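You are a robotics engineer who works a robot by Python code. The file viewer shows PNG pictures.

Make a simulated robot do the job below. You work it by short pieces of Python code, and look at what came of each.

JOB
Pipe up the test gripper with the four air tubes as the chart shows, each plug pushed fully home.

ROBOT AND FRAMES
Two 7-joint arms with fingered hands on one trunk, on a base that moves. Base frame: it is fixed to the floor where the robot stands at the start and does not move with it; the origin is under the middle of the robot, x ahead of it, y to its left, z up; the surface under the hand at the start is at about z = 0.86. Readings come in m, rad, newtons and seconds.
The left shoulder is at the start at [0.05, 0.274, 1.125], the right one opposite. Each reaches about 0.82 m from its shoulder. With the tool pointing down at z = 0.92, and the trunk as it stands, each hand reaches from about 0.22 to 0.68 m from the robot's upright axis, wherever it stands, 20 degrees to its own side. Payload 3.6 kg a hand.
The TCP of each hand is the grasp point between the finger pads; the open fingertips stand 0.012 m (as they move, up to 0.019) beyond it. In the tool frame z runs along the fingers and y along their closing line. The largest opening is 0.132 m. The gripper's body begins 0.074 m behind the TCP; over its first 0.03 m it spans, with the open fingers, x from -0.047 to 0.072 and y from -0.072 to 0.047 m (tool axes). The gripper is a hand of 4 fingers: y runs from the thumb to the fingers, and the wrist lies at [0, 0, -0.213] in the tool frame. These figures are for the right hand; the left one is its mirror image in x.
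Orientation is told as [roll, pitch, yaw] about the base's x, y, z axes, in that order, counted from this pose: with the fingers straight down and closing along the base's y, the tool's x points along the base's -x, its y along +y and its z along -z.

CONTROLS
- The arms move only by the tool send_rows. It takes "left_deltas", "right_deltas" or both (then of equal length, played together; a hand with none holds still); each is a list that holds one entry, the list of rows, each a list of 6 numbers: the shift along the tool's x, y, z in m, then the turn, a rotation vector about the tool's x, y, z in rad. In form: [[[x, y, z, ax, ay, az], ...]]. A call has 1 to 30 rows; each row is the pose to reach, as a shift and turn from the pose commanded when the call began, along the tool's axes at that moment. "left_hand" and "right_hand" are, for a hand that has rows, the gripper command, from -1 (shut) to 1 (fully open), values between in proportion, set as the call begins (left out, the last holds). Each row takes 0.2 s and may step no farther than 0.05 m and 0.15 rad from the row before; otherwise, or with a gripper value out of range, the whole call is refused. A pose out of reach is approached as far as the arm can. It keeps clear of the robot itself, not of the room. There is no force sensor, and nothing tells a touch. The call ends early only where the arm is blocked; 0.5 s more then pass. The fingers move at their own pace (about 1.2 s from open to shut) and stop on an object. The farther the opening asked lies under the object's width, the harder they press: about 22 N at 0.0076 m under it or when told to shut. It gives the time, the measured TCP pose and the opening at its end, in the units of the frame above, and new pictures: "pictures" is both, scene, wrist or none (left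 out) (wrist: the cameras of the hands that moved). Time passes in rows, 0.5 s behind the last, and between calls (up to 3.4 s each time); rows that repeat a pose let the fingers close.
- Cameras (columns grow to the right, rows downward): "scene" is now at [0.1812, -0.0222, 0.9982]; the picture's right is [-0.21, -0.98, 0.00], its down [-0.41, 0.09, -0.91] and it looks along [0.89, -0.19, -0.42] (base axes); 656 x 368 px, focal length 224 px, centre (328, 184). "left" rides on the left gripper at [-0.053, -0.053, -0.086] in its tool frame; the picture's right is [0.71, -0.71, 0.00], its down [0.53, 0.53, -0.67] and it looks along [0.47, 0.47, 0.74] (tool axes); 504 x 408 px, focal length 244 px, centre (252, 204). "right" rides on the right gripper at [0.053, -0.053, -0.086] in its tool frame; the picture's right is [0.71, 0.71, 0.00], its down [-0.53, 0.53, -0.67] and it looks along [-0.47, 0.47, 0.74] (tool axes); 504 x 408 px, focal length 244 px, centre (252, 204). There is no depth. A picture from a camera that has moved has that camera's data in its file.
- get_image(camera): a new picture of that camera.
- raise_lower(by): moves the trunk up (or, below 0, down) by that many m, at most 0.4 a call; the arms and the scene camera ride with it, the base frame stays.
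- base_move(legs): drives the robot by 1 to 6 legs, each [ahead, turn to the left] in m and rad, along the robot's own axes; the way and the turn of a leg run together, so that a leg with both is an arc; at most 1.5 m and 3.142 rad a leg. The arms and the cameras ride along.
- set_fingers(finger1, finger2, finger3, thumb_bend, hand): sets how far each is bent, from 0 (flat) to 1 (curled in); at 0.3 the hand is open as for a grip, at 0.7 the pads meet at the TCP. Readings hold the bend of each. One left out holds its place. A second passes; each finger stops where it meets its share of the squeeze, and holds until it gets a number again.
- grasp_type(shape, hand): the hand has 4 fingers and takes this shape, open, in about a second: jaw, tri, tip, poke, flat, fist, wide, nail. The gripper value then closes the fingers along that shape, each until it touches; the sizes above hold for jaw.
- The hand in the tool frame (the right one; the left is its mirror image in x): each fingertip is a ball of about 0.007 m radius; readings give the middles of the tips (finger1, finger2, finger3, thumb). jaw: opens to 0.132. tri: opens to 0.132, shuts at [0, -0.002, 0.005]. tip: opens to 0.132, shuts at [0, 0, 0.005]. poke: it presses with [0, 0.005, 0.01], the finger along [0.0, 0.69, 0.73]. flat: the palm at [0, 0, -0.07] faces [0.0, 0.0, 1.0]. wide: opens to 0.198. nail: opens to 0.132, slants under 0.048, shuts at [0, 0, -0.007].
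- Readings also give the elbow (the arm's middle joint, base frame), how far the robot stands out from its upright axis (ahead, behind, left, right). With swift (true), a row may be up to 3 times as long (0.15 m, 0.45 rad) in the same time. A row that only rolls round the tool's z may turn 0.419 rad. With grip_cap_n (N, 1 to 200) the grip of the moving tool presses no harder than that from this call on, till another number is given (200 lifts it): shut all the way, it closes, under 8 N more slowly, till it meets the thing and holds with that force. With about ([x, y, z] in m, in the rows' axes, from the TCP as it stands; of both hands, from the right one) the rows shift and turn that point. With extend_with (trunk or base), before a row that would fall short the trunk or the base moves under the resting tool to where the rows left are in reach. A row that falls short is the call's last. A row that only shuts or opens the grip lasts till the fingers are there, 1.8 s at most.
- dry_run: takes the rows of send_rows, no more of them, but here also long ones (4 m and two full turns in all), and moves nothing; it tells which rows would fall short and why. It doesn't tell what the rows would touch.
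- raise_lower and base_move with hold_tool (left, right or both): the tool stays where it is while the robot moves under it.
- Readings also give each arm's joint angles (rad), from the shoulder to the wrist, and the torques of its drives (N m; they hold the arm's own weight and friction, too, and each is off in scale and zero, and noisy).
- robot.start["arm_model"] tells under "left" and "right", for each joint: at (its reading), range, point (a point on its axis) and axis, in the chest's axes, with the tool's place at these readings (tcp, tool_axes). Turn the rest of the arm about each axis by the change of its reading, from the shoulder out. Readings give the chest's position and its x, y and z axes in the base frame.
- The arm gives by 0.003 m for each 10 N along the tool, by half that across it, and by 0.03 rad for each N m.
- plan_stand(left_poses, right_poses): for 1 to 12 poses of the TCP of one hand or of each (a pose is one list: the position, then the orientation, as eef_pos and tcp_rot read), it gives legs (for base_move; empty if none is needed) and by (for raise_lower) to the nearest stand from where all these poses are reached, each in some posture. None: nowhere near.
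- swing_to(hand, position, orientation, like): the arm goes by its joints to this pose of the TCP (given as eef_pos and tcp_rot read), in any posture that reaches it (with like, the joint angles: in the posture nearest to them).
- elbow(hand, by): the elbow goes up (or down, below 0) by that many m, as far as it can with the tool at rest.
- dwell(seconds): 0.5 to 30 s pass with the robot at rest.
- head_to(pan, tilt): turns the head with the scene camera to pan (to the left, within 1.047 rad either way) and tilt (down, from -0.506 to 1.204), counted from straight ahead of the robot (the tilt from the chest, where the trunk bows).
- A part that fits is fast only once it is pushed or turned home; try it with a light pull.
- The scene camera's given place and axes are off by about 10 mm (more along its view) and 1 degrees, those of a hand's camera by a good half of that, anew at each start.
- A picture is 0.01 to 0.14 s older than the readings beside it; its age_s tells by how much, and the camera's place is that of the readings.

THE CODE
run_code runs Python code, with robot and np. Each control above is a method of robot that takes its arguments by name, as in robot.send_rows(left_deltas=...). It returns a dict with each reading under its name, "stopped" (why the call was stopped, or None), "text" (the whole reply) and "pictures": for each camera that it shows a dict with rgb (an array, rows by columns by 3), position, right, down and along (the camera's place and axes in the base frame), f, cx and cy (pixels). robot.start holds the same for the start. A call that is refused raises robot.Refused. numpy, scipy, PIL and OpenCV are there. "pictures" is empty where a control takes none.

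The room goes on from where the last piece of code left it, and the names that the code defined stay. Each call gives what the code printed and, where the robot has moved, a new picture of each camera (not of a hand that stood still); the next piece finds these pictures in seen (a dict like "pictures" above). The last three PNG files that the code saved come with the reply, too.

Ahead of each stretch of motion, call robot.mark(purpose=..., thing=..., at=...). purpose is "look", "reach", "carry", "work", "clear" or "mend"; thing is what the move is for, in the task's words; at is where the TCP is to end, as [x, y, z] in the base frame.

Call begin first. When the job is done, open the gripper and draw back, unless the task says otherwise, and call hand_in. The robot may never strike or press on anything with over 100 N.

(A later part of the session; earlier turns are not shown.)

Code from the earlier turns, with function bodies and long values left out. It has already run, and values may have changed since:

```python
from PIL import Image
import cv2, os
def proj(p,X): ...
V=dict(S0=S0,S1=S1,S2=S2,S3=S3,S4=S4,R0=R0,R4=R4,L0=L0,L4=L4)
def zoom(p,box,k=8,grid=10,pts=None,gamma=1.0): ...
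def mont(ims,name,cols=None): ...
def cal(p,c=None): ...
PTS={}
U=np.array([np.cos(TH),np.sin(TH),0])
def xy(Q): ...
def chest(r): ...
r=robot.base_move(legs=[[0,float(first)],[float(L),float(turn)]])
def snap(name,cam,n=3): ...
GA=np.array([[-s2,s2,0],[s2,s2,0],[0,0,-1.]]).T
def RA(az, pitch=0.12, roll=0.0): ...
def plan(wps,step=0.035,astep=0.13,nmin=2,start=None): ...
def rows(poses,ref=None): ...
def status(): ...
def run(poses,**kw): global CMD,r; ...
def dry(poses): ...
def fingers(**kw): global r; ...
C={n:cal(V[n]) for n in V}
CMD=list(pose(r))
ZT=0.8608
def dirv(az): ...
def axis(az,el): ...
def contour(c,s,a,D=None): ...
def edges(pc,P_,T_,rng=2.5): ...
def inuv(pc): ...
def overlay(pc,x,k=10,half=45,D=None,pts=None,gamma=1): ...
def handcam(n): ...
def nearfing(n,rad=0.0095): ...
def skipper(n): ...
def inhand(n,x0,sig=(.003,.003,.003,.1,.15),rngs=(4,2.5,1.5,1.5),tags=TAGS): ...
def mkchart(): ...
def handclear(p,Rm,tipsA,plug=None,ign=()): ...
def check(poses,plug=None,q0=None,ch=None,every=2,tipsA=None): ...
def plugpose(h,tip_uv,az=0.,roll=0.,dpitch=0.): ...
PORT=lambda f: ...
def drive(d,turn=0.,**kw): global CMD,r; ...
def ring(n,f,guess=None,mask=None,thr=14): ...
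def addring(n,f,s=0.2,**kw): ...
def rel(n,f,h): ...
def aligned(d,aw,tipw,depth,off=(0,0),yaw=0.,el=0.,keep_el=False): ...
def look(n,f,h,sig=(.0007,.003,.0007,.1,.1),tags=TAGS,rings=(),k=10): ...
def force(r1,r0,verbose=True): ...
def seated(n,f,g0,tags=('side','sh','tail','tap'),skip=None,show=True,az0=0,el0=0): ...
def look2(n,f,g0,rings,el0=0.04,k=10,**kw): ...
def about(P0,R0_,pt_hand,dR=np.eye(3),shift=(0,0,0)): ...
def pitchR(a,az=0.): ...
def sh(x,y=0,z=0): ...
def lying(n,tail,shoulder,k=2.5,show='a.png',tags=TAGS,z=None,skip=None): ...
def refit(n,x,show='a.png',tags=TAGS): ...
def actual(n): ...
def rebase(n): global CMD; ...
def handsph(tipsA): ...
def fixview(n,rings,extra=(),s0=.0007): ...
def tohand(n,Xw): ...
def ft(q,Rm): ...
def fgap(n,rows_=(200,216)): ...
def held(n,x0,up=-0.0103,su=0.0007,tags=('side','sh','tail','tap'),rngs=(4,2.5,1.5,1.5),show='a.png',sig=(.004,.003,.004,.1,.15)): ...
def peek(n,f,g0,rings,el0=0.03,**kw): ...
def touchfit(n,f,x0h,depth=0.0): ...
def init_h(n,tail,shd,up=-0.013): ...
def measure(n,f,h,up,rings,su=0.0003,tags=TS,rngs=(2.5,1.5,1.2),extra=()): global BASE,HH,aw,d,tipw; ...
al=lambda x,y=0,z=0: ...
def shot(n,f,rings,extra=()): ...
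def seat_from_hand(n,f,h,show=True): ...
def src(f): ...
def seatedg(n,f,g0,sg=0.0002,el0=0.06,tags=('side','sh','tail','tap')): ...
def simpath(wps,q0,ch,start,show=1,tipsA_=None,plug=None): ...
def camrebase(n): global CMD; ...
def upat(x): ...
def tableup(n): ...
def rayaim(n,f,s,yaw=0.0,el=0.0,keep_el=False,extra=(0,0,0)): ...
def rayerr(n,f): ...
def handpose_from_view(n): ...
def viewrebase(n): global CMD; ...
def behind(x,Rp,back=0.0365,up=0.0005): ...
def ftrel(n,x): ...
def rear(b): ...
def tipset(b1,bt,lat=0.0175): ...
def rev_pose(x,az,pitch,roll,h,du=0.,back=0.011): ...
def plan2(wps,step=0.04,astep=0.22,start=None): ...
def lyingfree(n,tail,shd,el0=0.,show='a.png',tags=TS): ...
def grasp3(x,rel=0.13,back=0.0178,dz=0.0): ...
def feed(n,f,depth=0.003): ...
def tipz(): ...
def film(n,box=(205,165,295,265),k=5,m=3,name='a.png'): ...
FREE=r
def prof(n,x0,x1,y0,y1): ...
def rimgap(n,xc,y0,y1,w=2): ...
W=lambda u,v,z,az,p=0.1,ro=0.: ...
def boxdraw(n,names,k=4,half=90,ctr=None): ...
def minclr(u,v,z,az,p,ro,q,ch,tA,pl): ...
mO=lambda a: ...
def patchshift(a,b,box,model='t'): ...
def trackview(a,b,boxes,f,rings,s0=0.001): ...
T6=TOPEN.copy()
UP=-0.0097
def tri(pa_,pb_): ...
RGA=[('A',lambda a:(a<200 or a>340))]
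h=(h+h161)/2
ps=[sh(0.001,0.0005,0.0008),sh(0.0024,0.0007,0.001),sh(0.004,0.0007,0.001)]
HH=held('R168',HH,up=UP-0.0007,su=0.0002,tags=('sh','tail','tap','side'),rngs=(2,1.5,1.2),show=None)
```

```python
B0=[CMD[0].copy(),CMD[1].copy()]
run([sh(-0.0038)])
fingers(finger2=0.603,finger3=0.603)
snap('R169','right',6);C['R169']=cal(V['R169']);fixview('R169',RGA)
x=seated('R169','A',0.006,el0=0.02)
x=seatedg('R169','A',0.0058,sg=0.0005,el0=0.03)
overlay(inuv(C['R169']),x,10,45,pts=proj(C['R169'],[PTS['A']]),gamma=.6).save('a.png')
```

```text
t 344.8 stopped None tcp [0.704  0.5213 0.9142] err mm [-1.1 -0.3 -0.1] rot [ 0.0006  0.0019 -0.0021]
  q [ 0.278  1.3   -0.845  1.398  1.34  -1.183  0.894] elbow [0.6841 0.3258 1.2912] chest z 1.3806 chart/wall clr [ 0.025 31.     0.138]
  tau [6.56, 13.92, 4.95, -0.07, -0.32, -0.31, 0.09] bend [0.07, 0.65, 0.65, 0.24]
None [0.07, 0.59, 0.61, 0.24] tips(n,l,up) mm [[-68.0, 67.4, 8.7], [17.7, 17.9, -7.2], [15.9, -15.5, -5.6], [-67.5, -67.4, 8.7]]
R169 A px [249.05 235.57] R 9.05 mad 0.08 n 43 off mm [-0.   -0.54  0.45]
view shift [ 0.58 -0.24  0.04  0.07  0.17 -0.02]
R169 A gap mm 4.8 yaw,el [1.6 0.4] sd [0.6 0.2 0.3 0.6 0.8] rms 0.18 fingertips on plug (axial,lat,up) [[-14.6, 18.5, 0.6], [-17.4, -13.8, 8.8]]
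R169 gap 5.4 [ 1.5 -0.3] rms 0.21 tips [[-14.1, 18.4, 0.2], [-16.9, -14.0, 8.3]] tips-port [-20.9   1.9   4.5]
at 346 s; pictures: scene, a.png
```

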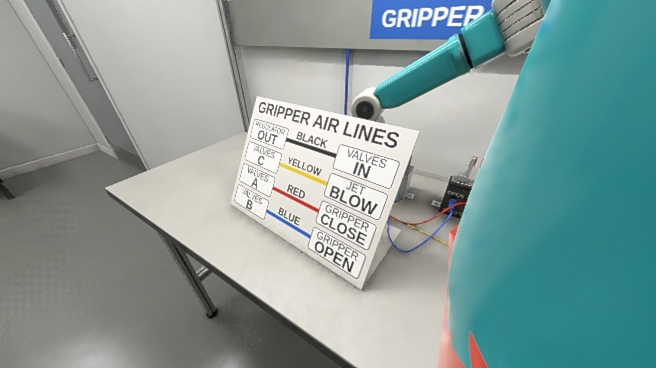

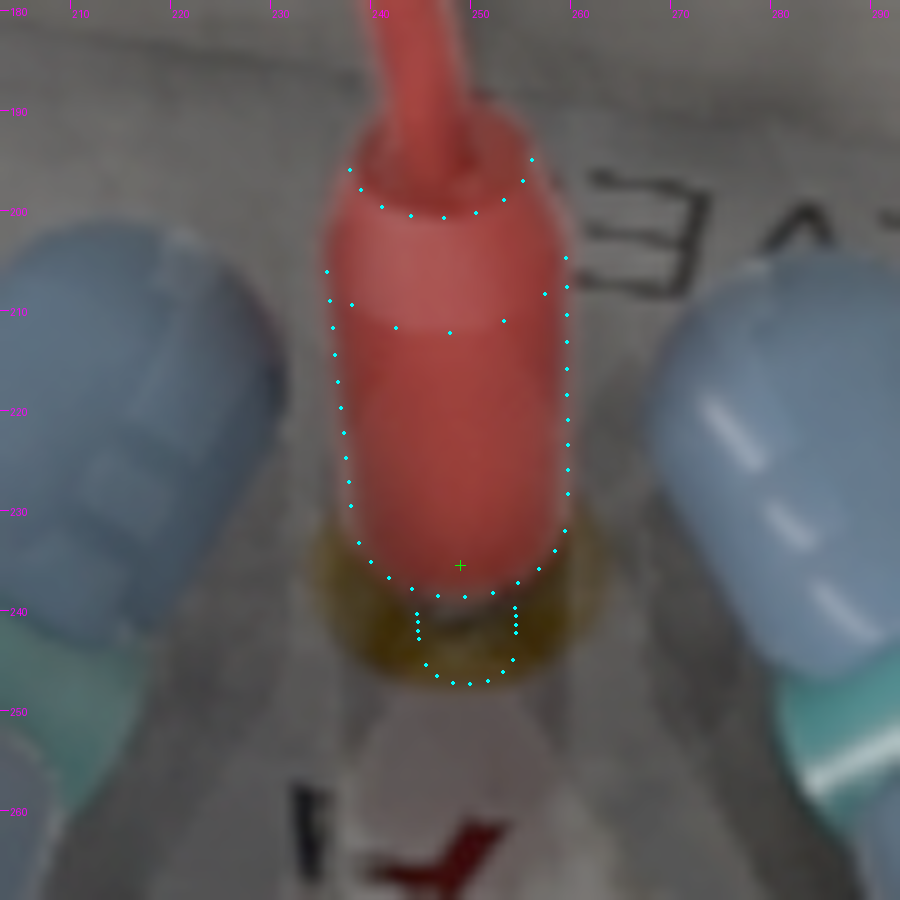

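```python
viewrebase('R169')
x[3]*=0.6;x[4]=0.008
pb=behind(x,RA(0,0.075,-0.2),back=0.0378,up=-0.0002)
ps=plan([pb],step=0.009,astep=0.05)
check(ps,every=1)
robot.mark(purpose='reach',thing='tail of the red plug at VALVES A',at=pb[0].tolist())
run(ps)
fingers(finger2=0.70,finger3=0.70)
x=peek('R170','A',0.0055,RGA,el0=0.01)
x=seatedg('R170','A',0.0055,sg=0.0005,el0=0.01);ftrel('R170',x)
force(r,FREE)
```

```text
cmd - view mm [ 1.8  0.2 -0.1]
0  [ 0.28  1.29 -0.85  1.41  1.31 -1.18  0.92] [0.68 0.33 1.29] arm 18(31) [(1.8, 'pC', 'f1'), (4.8, 'valves', 'k1')]
1  [ 0.28  1.29 -0.86  1.43  1.3  -1.18  0.95] [0.68 0.33 1.29] arm 13(31) [(0.9, 'pC', 'f1'), (10.1, 'pB', 'f2')]
t 347.0 stopped None tcp [0.6918 0.5213 0.9103] err mm [ 0.2  1.  -0.2] rot [ 0.0035  0.0059 -0.0022]
  q [ 0.278  1.29  -0.853  1.436  1.304 -1.182  0.948] elbow [0.6861 0.3242 1.2885] chest z 1.3806 chart/wall clr [ 0.015 31.     0.143]
  tau [7.4, 12.26, 5.11, 0.78, -0.04, -0.2, 0.09] bend [0.07, 0.61, 0.6, 0.24]
None [0.07, 0.68, 0.67, 0.24] tips(n,l,up) mm [[-68.0, 67.4, 8.7], [7.4, 6.9, -6.4], [7.0, -8.3, -7.4], [-67.5, -67.4, 8.7]]
R170 A px [247.83 250.16] R 9.00 mad 0.03 n 43 off mm [-0.   -0.43 -0.49]
view shift [ 0.3   0.43 -0.07 -0.14  0.09 -0.02]
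R170 A gap mm 5.1 yaw,el [-0.1  1.4] sd [0.7 0.2 0.3 1.2 0.9] rms 0.16 fingertips on plug (axial,lat,up) [[-35.9, 7.5, 0.2], [-36.2, -7.5, 2.2]]
R170 gap 5.4 [-0.2  1.1] rms 0.16 tips [[-35.6, 7.5, -0.0], [-35.9, -7.6, 1.9]] tips-port [-41.1  -0.    0.3]
closed tip on plug (axial,lat,up) [-36.9   0.6   0.6]
force by the hand (u,v,z) N [-1.5  0.   1.3] resid [ 1.2  -1.1  -0.4   0.27 -0.04 -0.03  0.  ]
at 349 s; pictures: scene, right, a.png
```

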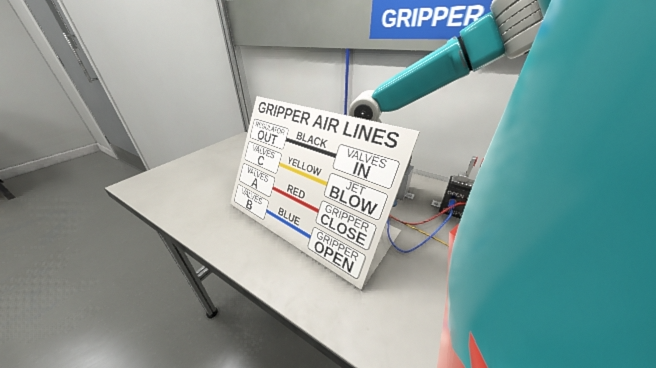

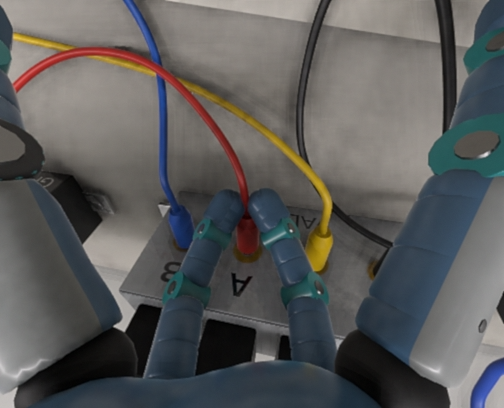

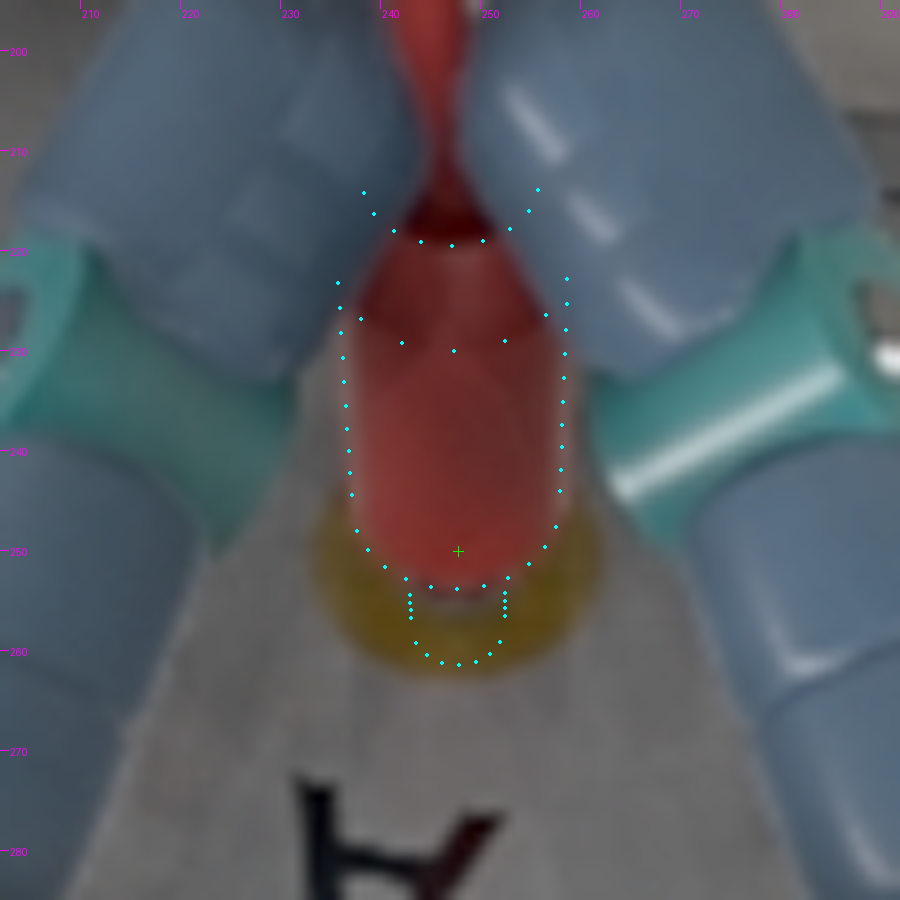

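```python
B0=[CMD[0].copy(),CMD[1].copy()]
ds=[0.0035,0.007,0.0105,0.014,0.017,0.020,0.0225]
ps=[sh(a,0,-0.0003*min(1,a/0.007)) for a in ds]
robot.mark(purpose='work',thing='red plug home into VALVES A',at=ps[-1][0].tolist())
run(ps+[ps[-1]])
force(r,FREE)
print(np.round(np.array(r['right_fingertips'])[1:3]@GA*1e3,1))
x=peek('R171','A',0.0,[('A',lambda a:(35<a<160))],el0=0.0)
zoom(V['R171'],(215,200,285,270),12,gamma=.6).save('b.png')
```

```text
t 351.1 stopped None tcp [0.702  0.5216 0.9094] err mm [-12.2   1.3  -0.8] rot [0.0012 0.0163 0.0011]
  q [ 0.281  1.281 -0.848  1.375  1.332 -1.176  0.878] elbow [0.6822 0.331  1.2872] chest z 1.3811 chart/wall clr [ 0.022 31.     0.142]
  tau [6.42, 22.69, 5.12, -7.13, -4.17, -0.29, 0.07] bend [0.07, 0.69, 0.68, 0.24]
force by the hand (u,v,z) N [20.6  0.9 -0.5] resid [ 1.73 -1.76 -0.5   0.42 -0.07 -0.04  0.06]
[[ 6.1  5.8 -5.8]
 [ 5.7 -5.7 -6.6]]
R171 A px [246.02 241.74] R 8.98 mad 0.06 n 24 off mm [0.   1.09 0.56]
view shift [-0.89 -0.58  0.05  0.17 -0.26  0.04]
R171 A gap mm -0.9 yaw,el [0.8 1.8] sd [0.7 0.2 0.3 3.4 1.9] rms 0.15 fingertips on plug (axial,lat,up) [[-32.8, 7.4, 0.1], [-33.2, -4.1, 1.6]]
at 351 s; pictures: scene, right, a.png, b.png
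```

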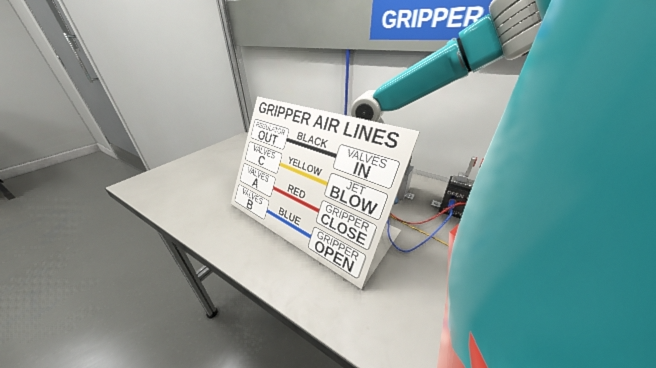

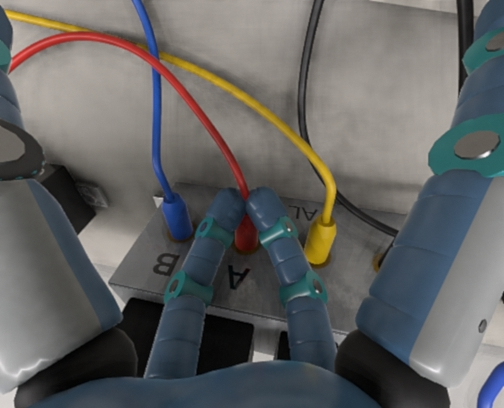

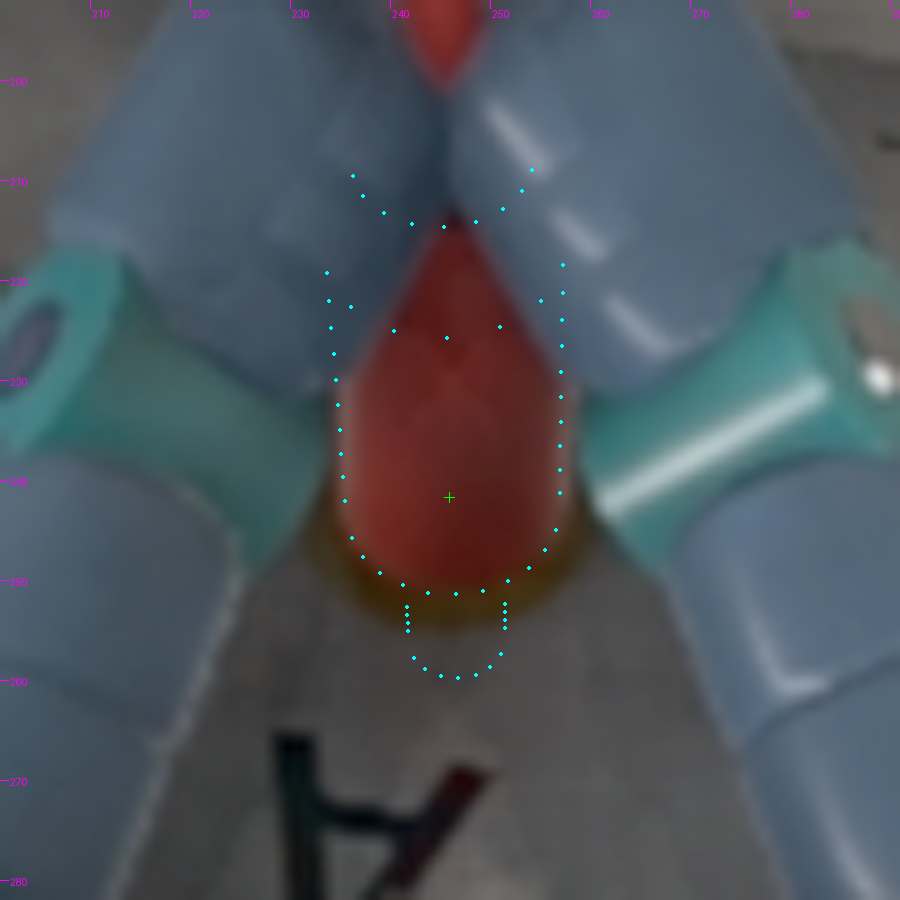

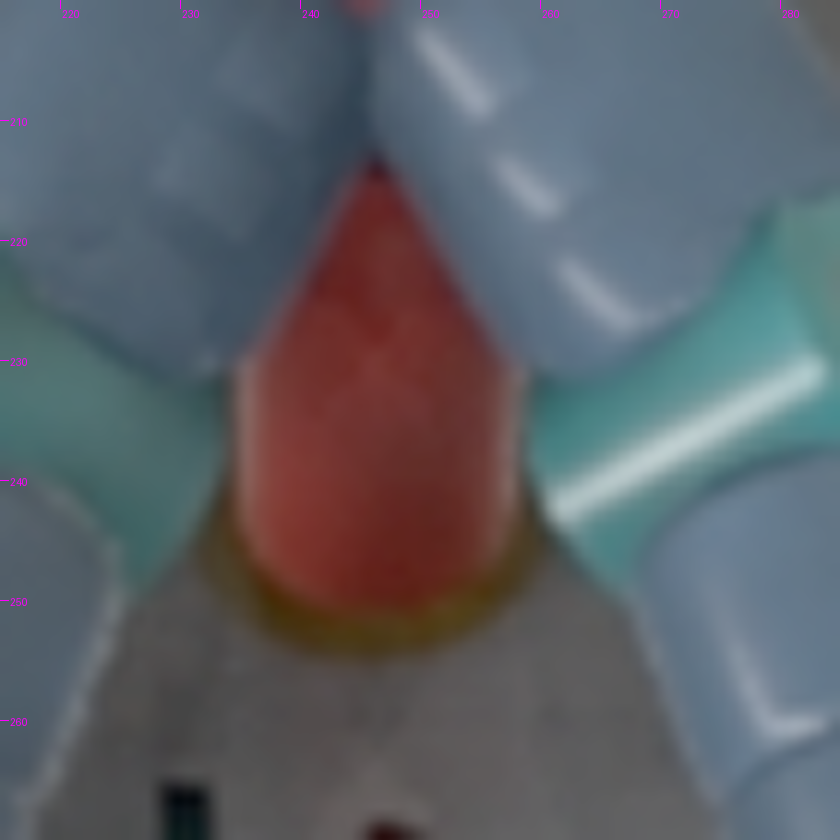

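```python
ps=[sh(a,0,-0.0003) for a in (0.018,0.012,0.007,0.0025)]
robot.mark(purpose='work',thing='light pull on red plug at VALVES A',at=ps[-1][0].tolist())
run(ps)
force(r,FREE)
x=peek('R172','A',0.000,[('A',lambda a:(15<a<175))],el0=0.0)
print(np.round(np.array(r['right_fingertips'])[1:3]@GA*1e3,1))
q0=np.array(r['right_joint angles']);ch=chest(r)
wo=[W(0.691,0.521,0.935,0,0.06,-0.2),W(0.699,0.523,0.985,-3,0.0,-0.2),W(0.728,0.527,1.045,-15,0.0,-0.12),W(0.735,0.53,1.09,-50,0.04,-0.03),W(0.715,0.535,1.11,-85,0.08,0)]
ps=plan2(wo,step=0.024,astep=0.2);print(len(ps))
q=check(ps,every=1,tipsA=T6)
```

```text
t 352.4 stopped None tcp [0.6979 0.5207 0.9104] err mm [3.7 0.3 0.2] rot [ 0.0014 -0.0075 -0.0017]
  q [ 0.274  1.29  -0.85   1.426  1.293 -1.187  0.944] elbow [0.6846 0.3254 1.2902] chest z 1.3819 chart/wall clr [ 0.016 31.     0.142]
  tau [7.58, 10.46, 5.22, 2.03, 0.82, -0.19, 0.11] bend [0.07, 0.68, 0.67, 0.24]
force by the hand (u,v,z) N [-4.  -0.6  2.4] resid [ 1.35 -1.97 -0.33  0.5  -0.07 -0.04  0.04]
R172 A px [249.52 243.92] R 9.00 mad 0.05 n 31 off mm [ 0.   -0.05 -0.35]
view shift [-0.02  0.27 -0.04 -0.08 -0.01 -0.  ]
R172 A gap mm -1.3 yaw,el [-0.1  1.9] sd [0.6 0.2 0.3 1.8 0.9] rms 0.14 fingertips on plug (axial,lat,up) [[-38.3, 6.0, 1.9], [-37.1, -7.2, 3.1]]
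[[ 5.9  6.2 -5.4]
 [ 6.9 -7.  -6.9]]
14
0  [ 0.28  1.3  -0.84  1.45  1.31 -1.2   0.95] [0.69 0.32 1.29] arm 15(31) [(7.1, 'pC', 'f1'), (10.7, 'valves', 'k1')]
1  [ 0.27  1.34 -0.82  1.5   1.35 -1.22  0.96] [0.69 0.32 1.3 ] arm 19(31) [(18.4, 'pC', 'f1'), (18.4, 'valves', 'f1')]
2  [ 0.27  1.4  -0.79  1.52  1.42 -1.24  0.95] [0.69 0.32 1.32] arm 30(31) [(21.8, 'sol', 'k1'), (24.3, 'valves', 'f1')]
3  [ 0.27  1.44 -0.76  1.53  1.5  -1.27  0.93] [0.7  0.31 1.33] arm 27(31) [(26.0, 'sol', 'f1'), (29.4, 'chart', 'cam')]
4  [ 0.24  1.51 -0.72  1.55  1.55 -1.25  0.97] [0.7  0.31 1.35] arm 25(31) [(27.4, 'chart', 'cam'), (27.6, 'sol', 'f1')]
5  [ 0.22  1.57 -0.69  1.55  1.61 -1.24  1.  ] [0.7  0.3  1.37] arm 32(31) [(35.3, 'chart', 'cam'), (37.0, 'sol', 'f1')]
6  [ 0.2   1.62 -0.66  1.57  1.67 -1.21  1.06] [0.7  0.29 1.39] arm 43(31) [(46.8, 'chart', 'cam'), (53.7, 'sol', 'f1')]
7  [ 0.18  1.67 -0.64  1.59  1.7  -1.19  1.25] [0.7  0.29 1.4 ] arm 55(31) [(58.9, 'chart', 'cam'), (70.7, 'sol', 'f1')]
8  [ 0.17  1.72 -0.63  1.62  1.73 -1.17  1.44] [0.7  0.29 1.42] arm 68(31) [(52.8, 'chart', 'f3'), (86.1, 'sol', 'f1')]
9  [ 0.16  1.76 -0.63  1.65  1.74 -1.14  1.65] [0.7  0.28 1.43] arm 82(31) [(47.3, 'chart', 'f3'), (97.8, 'sol', 'f1')]
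10  [ 0.18  1.77 -0.63  1.66  1.75 -1.17  1.86] [0.7  0.28 1.43] arm 93(31) [(43.2, 'chart', 'f3'), (106.6, 'sol', 'f1')]
11  [ 0.2   1.78 -0.62  1.68  1.74 -1.2   2.08] [0.7  0.28 1.44] arm 101(31) [(39.9, 'chart', 'f3'), (114.2, 'sol', 'f1')]
12  [ 0.21  1.78 -0.62  1.7   1.74 -1.22  2.25] [0.7  0.29 1.44] arm 103(30) [(38.4, 'chart', 'f3'), (119.0, 'sol', 'f1')]
13  [ 0.22  1.77 -0.62  1.71  1.73 -1.23  2.33] [0.7  0.29 1.44] arm 101(30) [(38.1, 'chart', 'f3'), (120.9, 'sol', 'f1')]
at 352 s; pictures: scene, right, left, a.png
```

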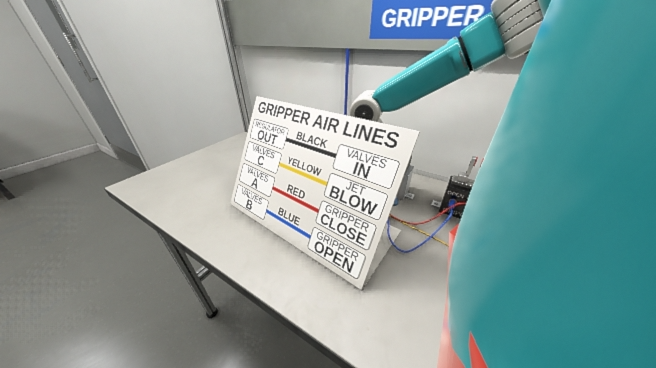

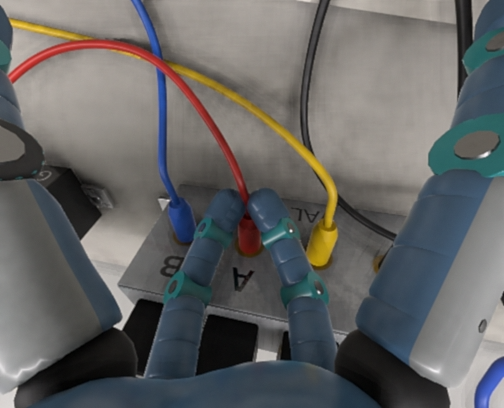

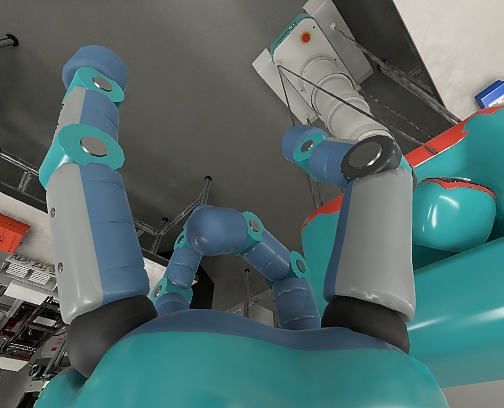

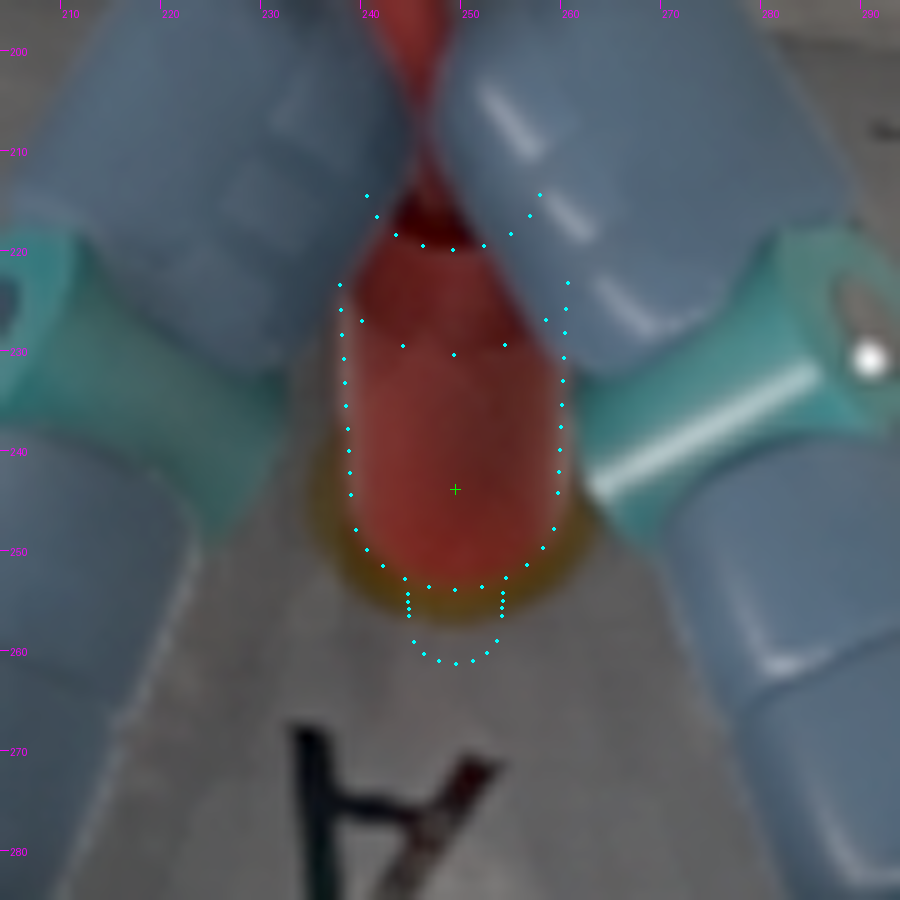

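```python
robot.mark(purpose='clear',thing='red plug at VALVES A',at=wo[-1][0].tolist())
run([sh(0.005,0,-0.0003)])
fingers(finger2=0.60,finger3=0.60)
run(plan2(wo,step=0.024,astep=0.2),swift=True)
snap('R173','right',6);C['R173']=cal(V['R173'])
zoom(V['R173'],(0,0,504,408),2,grid=50,gamma=.8).save('a.png')
zoom(V['R173'],(200,10,320,150),7,pts=proj(C['R173'],[PTS[f]-a*U for f in('A','B','C','IN') for a in(0,0.028)]),gamma=.8).save('b.png')
zoom(V['R173'],(160,150,330,320),6,pts=proj(C['R173'],[PTS[f]-a*U for f in('OPEN','CLOSE','BLOW') for a in(0,0.028)]),gamma=.8).save('c.png')
```

```text
t 352.9 stopped None tcp [0.6981 0.5212 0.9107] err mm [1.4 0.9 0.5] rot [-0.0028 -0.002  -0.004 ]
  q [ 0.276  1.288 -0.85   1.421  1.299 -1.187  0.935] elbow [0.6846 0.3254 1.2902] chest z 1.3819 chart/wall clr [ 0.016 31.     0.142]
  tau [7.64, 11.75, 5.47, 0.99, 0.35, -0.09, 0.05] bend [0.07, 0.68, 0.67, 0.24]
None [0.07, 0.6, 0.6, 0.24] tips(n,l,up) mm [[-68.0, 67.4, 8.7], [16.8, 15.6, -5.0], [15.6, -15.9, -6.5], [-67.5, -67.4, 8.7]]
t 357.2 stopped None tcp [0.7156 0.5358 1.1096] err mm [ 0.6  0.8 -0.4] rot [-0.0021  0.0013  0.0066]
  q [ 0.227  1.782 -0.632  1.705  1.742 -1.225  2.318] elbow [0.7001 0.287  1.4386] chest z 1.3822 chart/wall clr [ 0.103 30.     0.121]
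  tau [6.04, 14.11, 6.16, -0.86, 0.09, 0.01, 0.09] bend [0.07, 0.6, 0.6, 0.24]
at 357 s; pictures: scene, right, a.png, b.png, c.png
```

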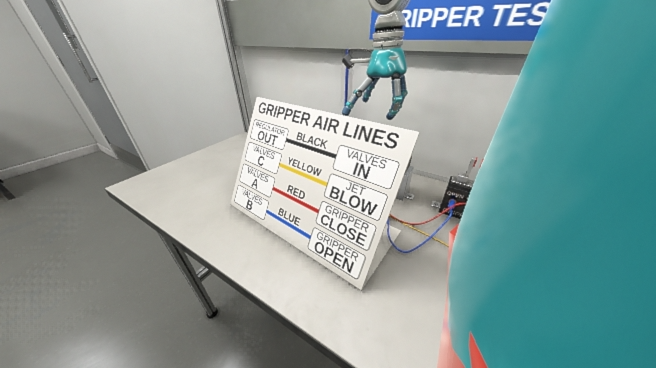

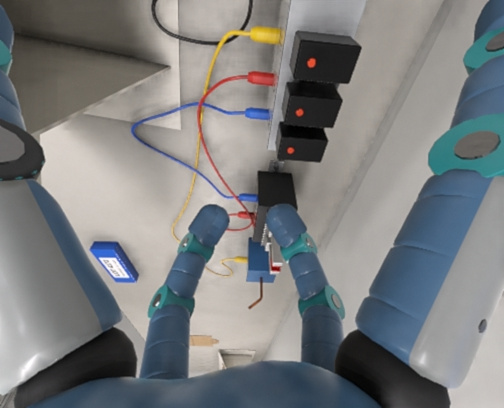

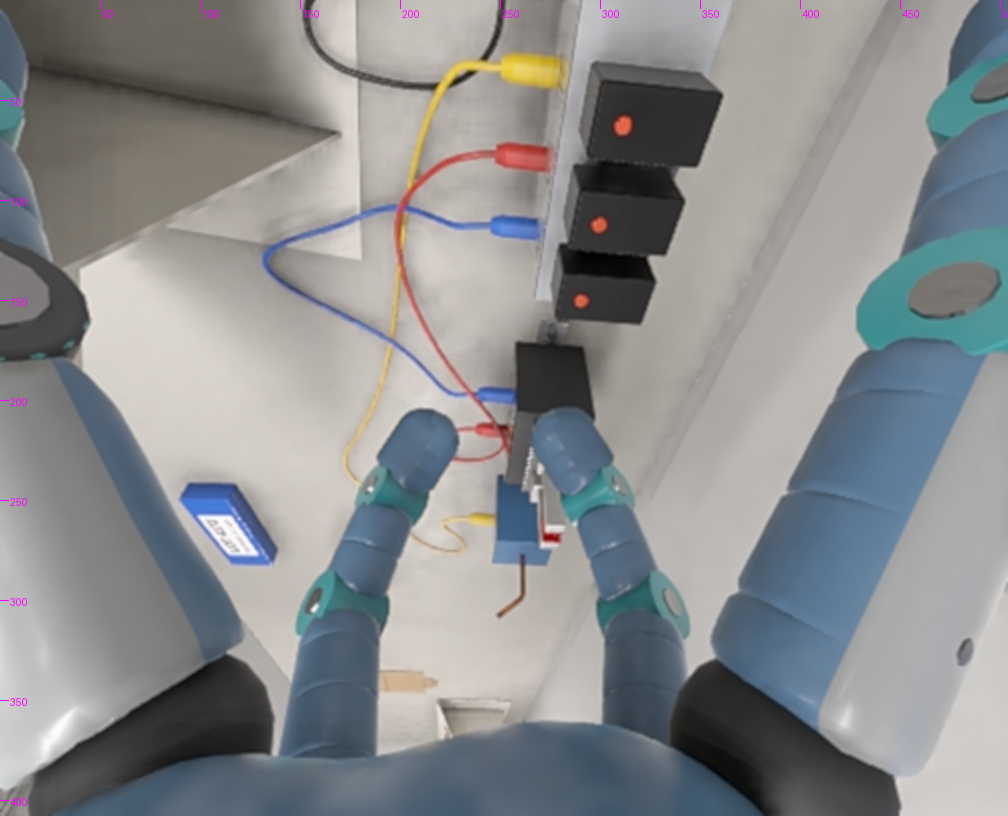

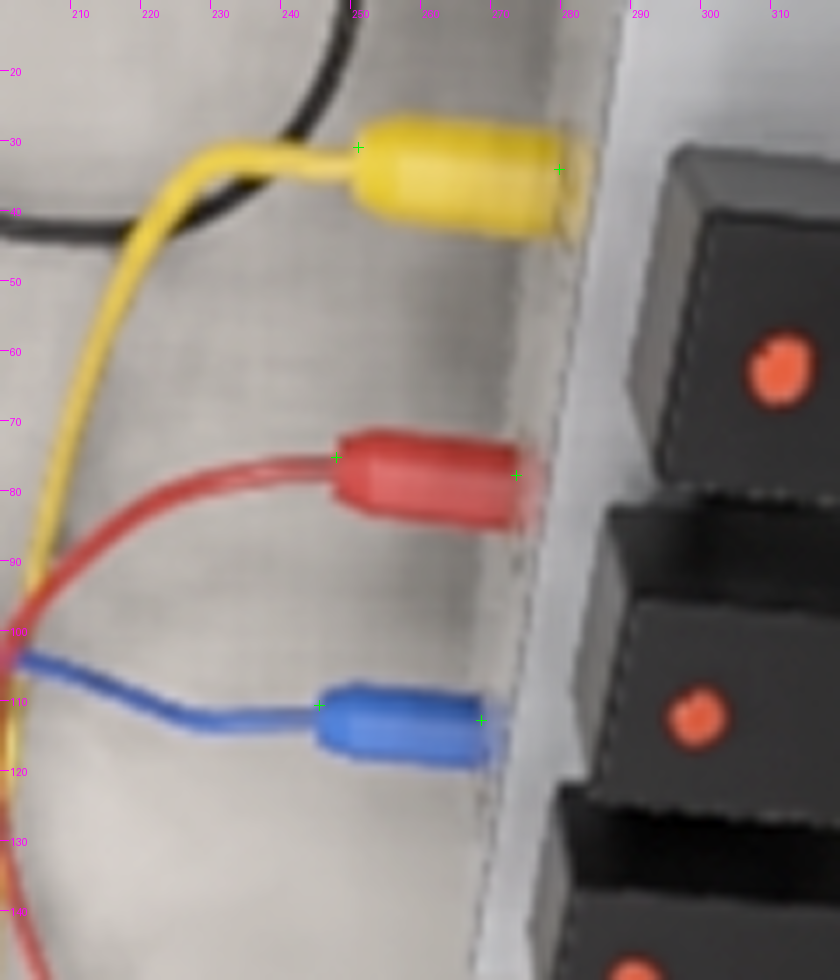

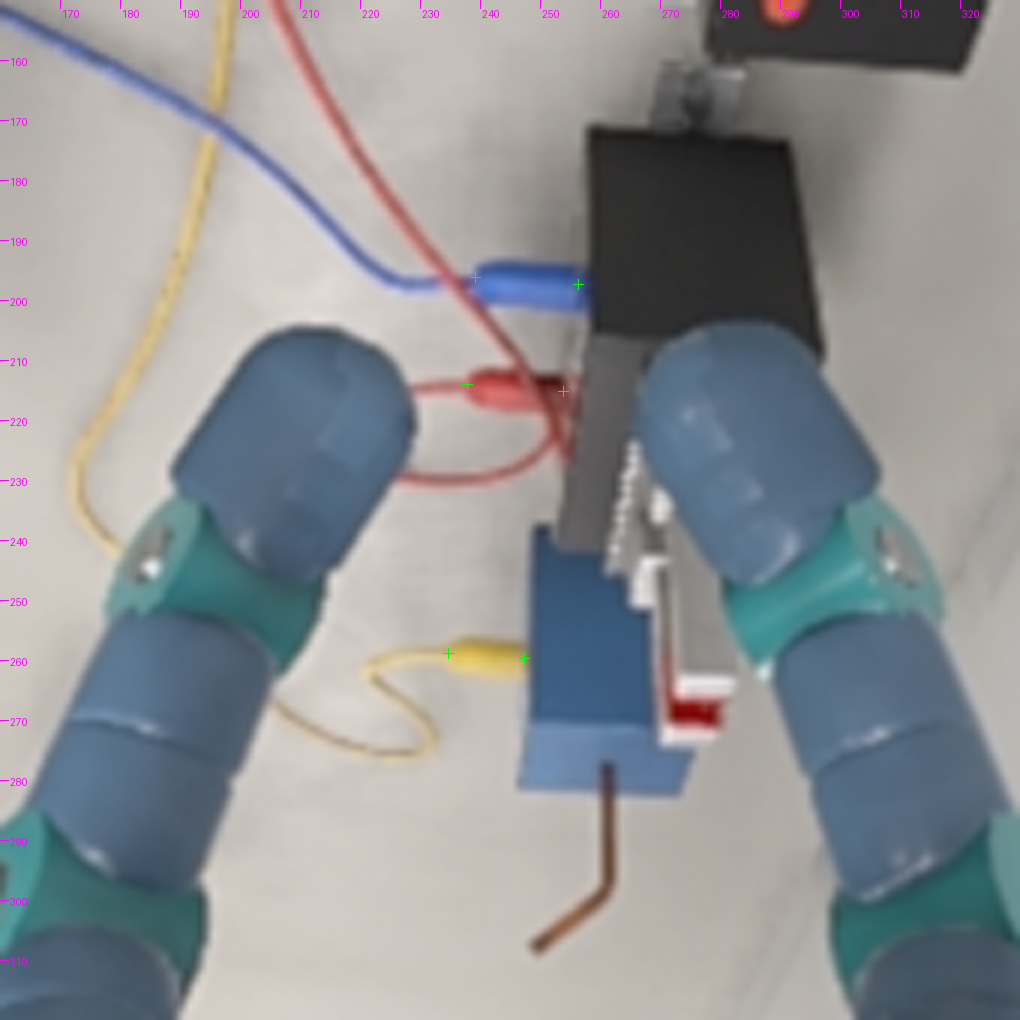

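```python
q0=np.array(r['right_joint angles']);ch=chest(r)
we=[W(0.705,0.535,1.21,-85,0.08,0)]
ps=plan(we,step=0.02);check(ps,every=2,tipsA=T6);dry(ps)
robot.mark(purpose='clear',thing='hands away from the piped test gripper',at=we[-1][0].tolist())
r=robot.send_rows(right_deltas=[rows(ps)],left_deltas=[[[0]*6]*len(ps)],right_hand=1,left_hand=1);CMD=list(ps[-1]);status()
print(r['left_bend'],r['right_bend'],{k:v for k,v in r.items() if 'open' in k})
snap('R174','right',6);C['R174']=cal(V['R174']);snap('S174','scene',4);C['S174']=cal(V['S174'])
zoom(V['R174'],(0,0,504,408),2,grid=50,gamma=.8).save('a.png')
def top(pc,z,u0=0.33,u1=0.68,v0=-0.2,v1=0.2,k=1500):
    uu,vv=np.mgrid[u1:u0:-1/k,v1:v0:-1/k];X=xy(np.stack([uu,vv,uu*0+z],-1).reshape(-1,3));px=proj(pc,X).reshape(*uu.shape,2).astype(np.float32)
    return Image.fromarray(cv2.remap(pc['rgb'],px[...,0]-.5,px[...,1]-.5,cv2.INTER_CUBIC))
s0=dict(robot.start['pictures']['scene']);s0['cam']='scene'
mont([top(cal(s0),ZT+0.02),top(C['R174'],ZT+0.02),top(C['R150'],ZT+0.02)],'b.png')
```

```text
0  [ 0.23  1.81 -0.62  1.72  1.76 -1.23  2.33] [0.7  0.29 1.45] arm 107(30) [(35.3, 'chart', 'f3'), (132.8, 'sol', 'f1')]
2  [ 0.25  1.89 -0.59  1.75  1.84 -1.27  2.32] [0.69 0.28 1.47] arm 132(30) [(47.7, 'chart', 'f3'), (124.5, 'rail', 'f0')]
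4  [ 0.28  1.96 -0.56  1.76  1.92 -1.33  2.3 ] [0.69 0.27 1.5 ] arm 161(30) [(78.7, 'chart', 'f3'), (120.6, 'rail', 'f0')]
5  [ 0.29  1.98 -0.56  1.76  1.93 -1.34  2.3 ] [0.68 0.27 1.5 ] arm 168(30) [(86.6, 'chart', 'f3'), (121.3, 'rail', 'f0')]
every row is in reach
right fingertips at the last pose, as now bent (base frame): [[0.838, 0.506, 1.214], [0.784, 0.424, 1.206], [0.751, 0.426, 1.206], [0.704, 0.512, 1.214]]
t 358.8 stopped None tcp [0.7076 0.5346 1.2102] err mm [ 2.6 -0.4  0.2] rot [-0.0012 -0.0008  0.0046]
  q [ 0.284  1.984 -0.557  1.756  1.939 -1.34   2.283] elbow [0.6831 0.2698 1.5028] chest z 1.3822 chart/wall clr [ 0.17  30.     0.136]
  tau [6.43, 12.57, 6.06, -2.25, 0.02, -0.1, 0.06] bend [0.3, 0.3, 0.3, 0.3]
[0.3, 0.3, 0.3, 0.3] [0.3, 0.3, 0.3, 0.3] {}
at 359 s; pictures: scene, right, left, a.png, b.png
```

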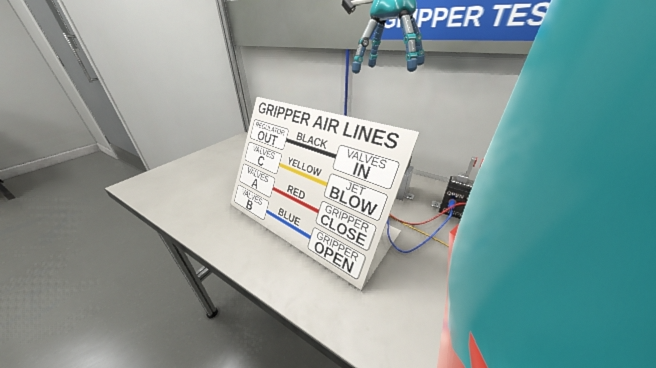

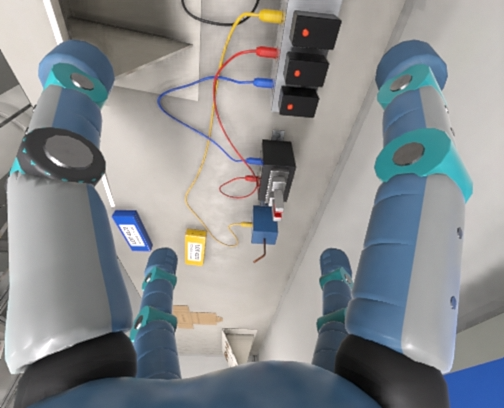

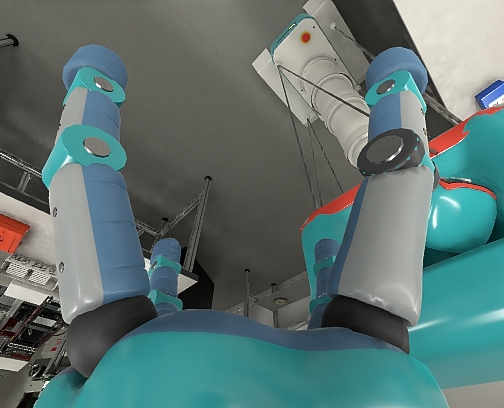

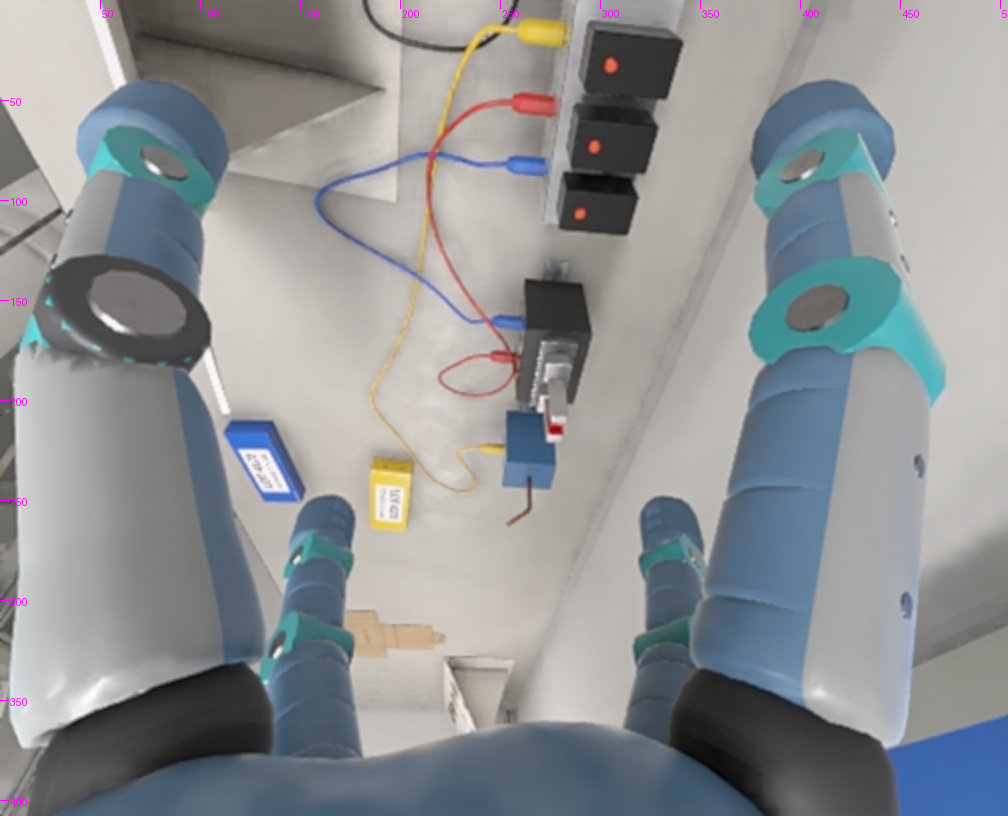

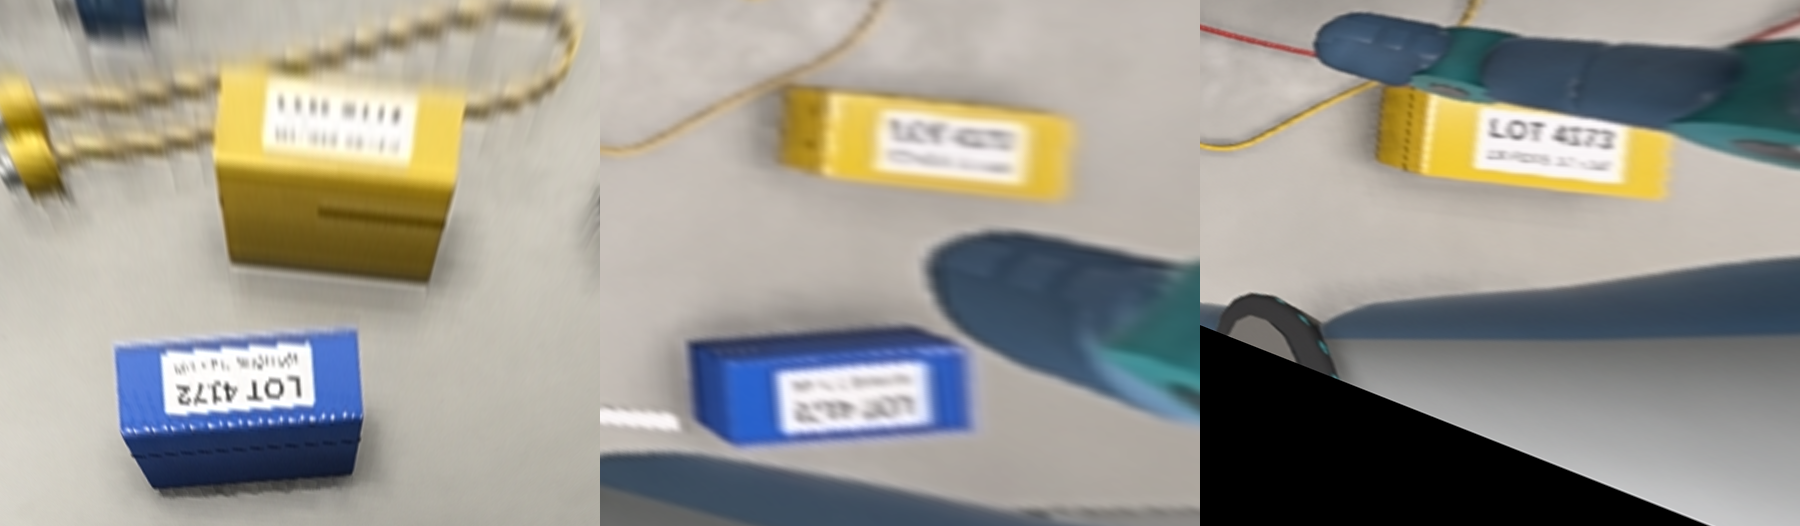

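Request:
hand_in()

```text
Handed in.
```

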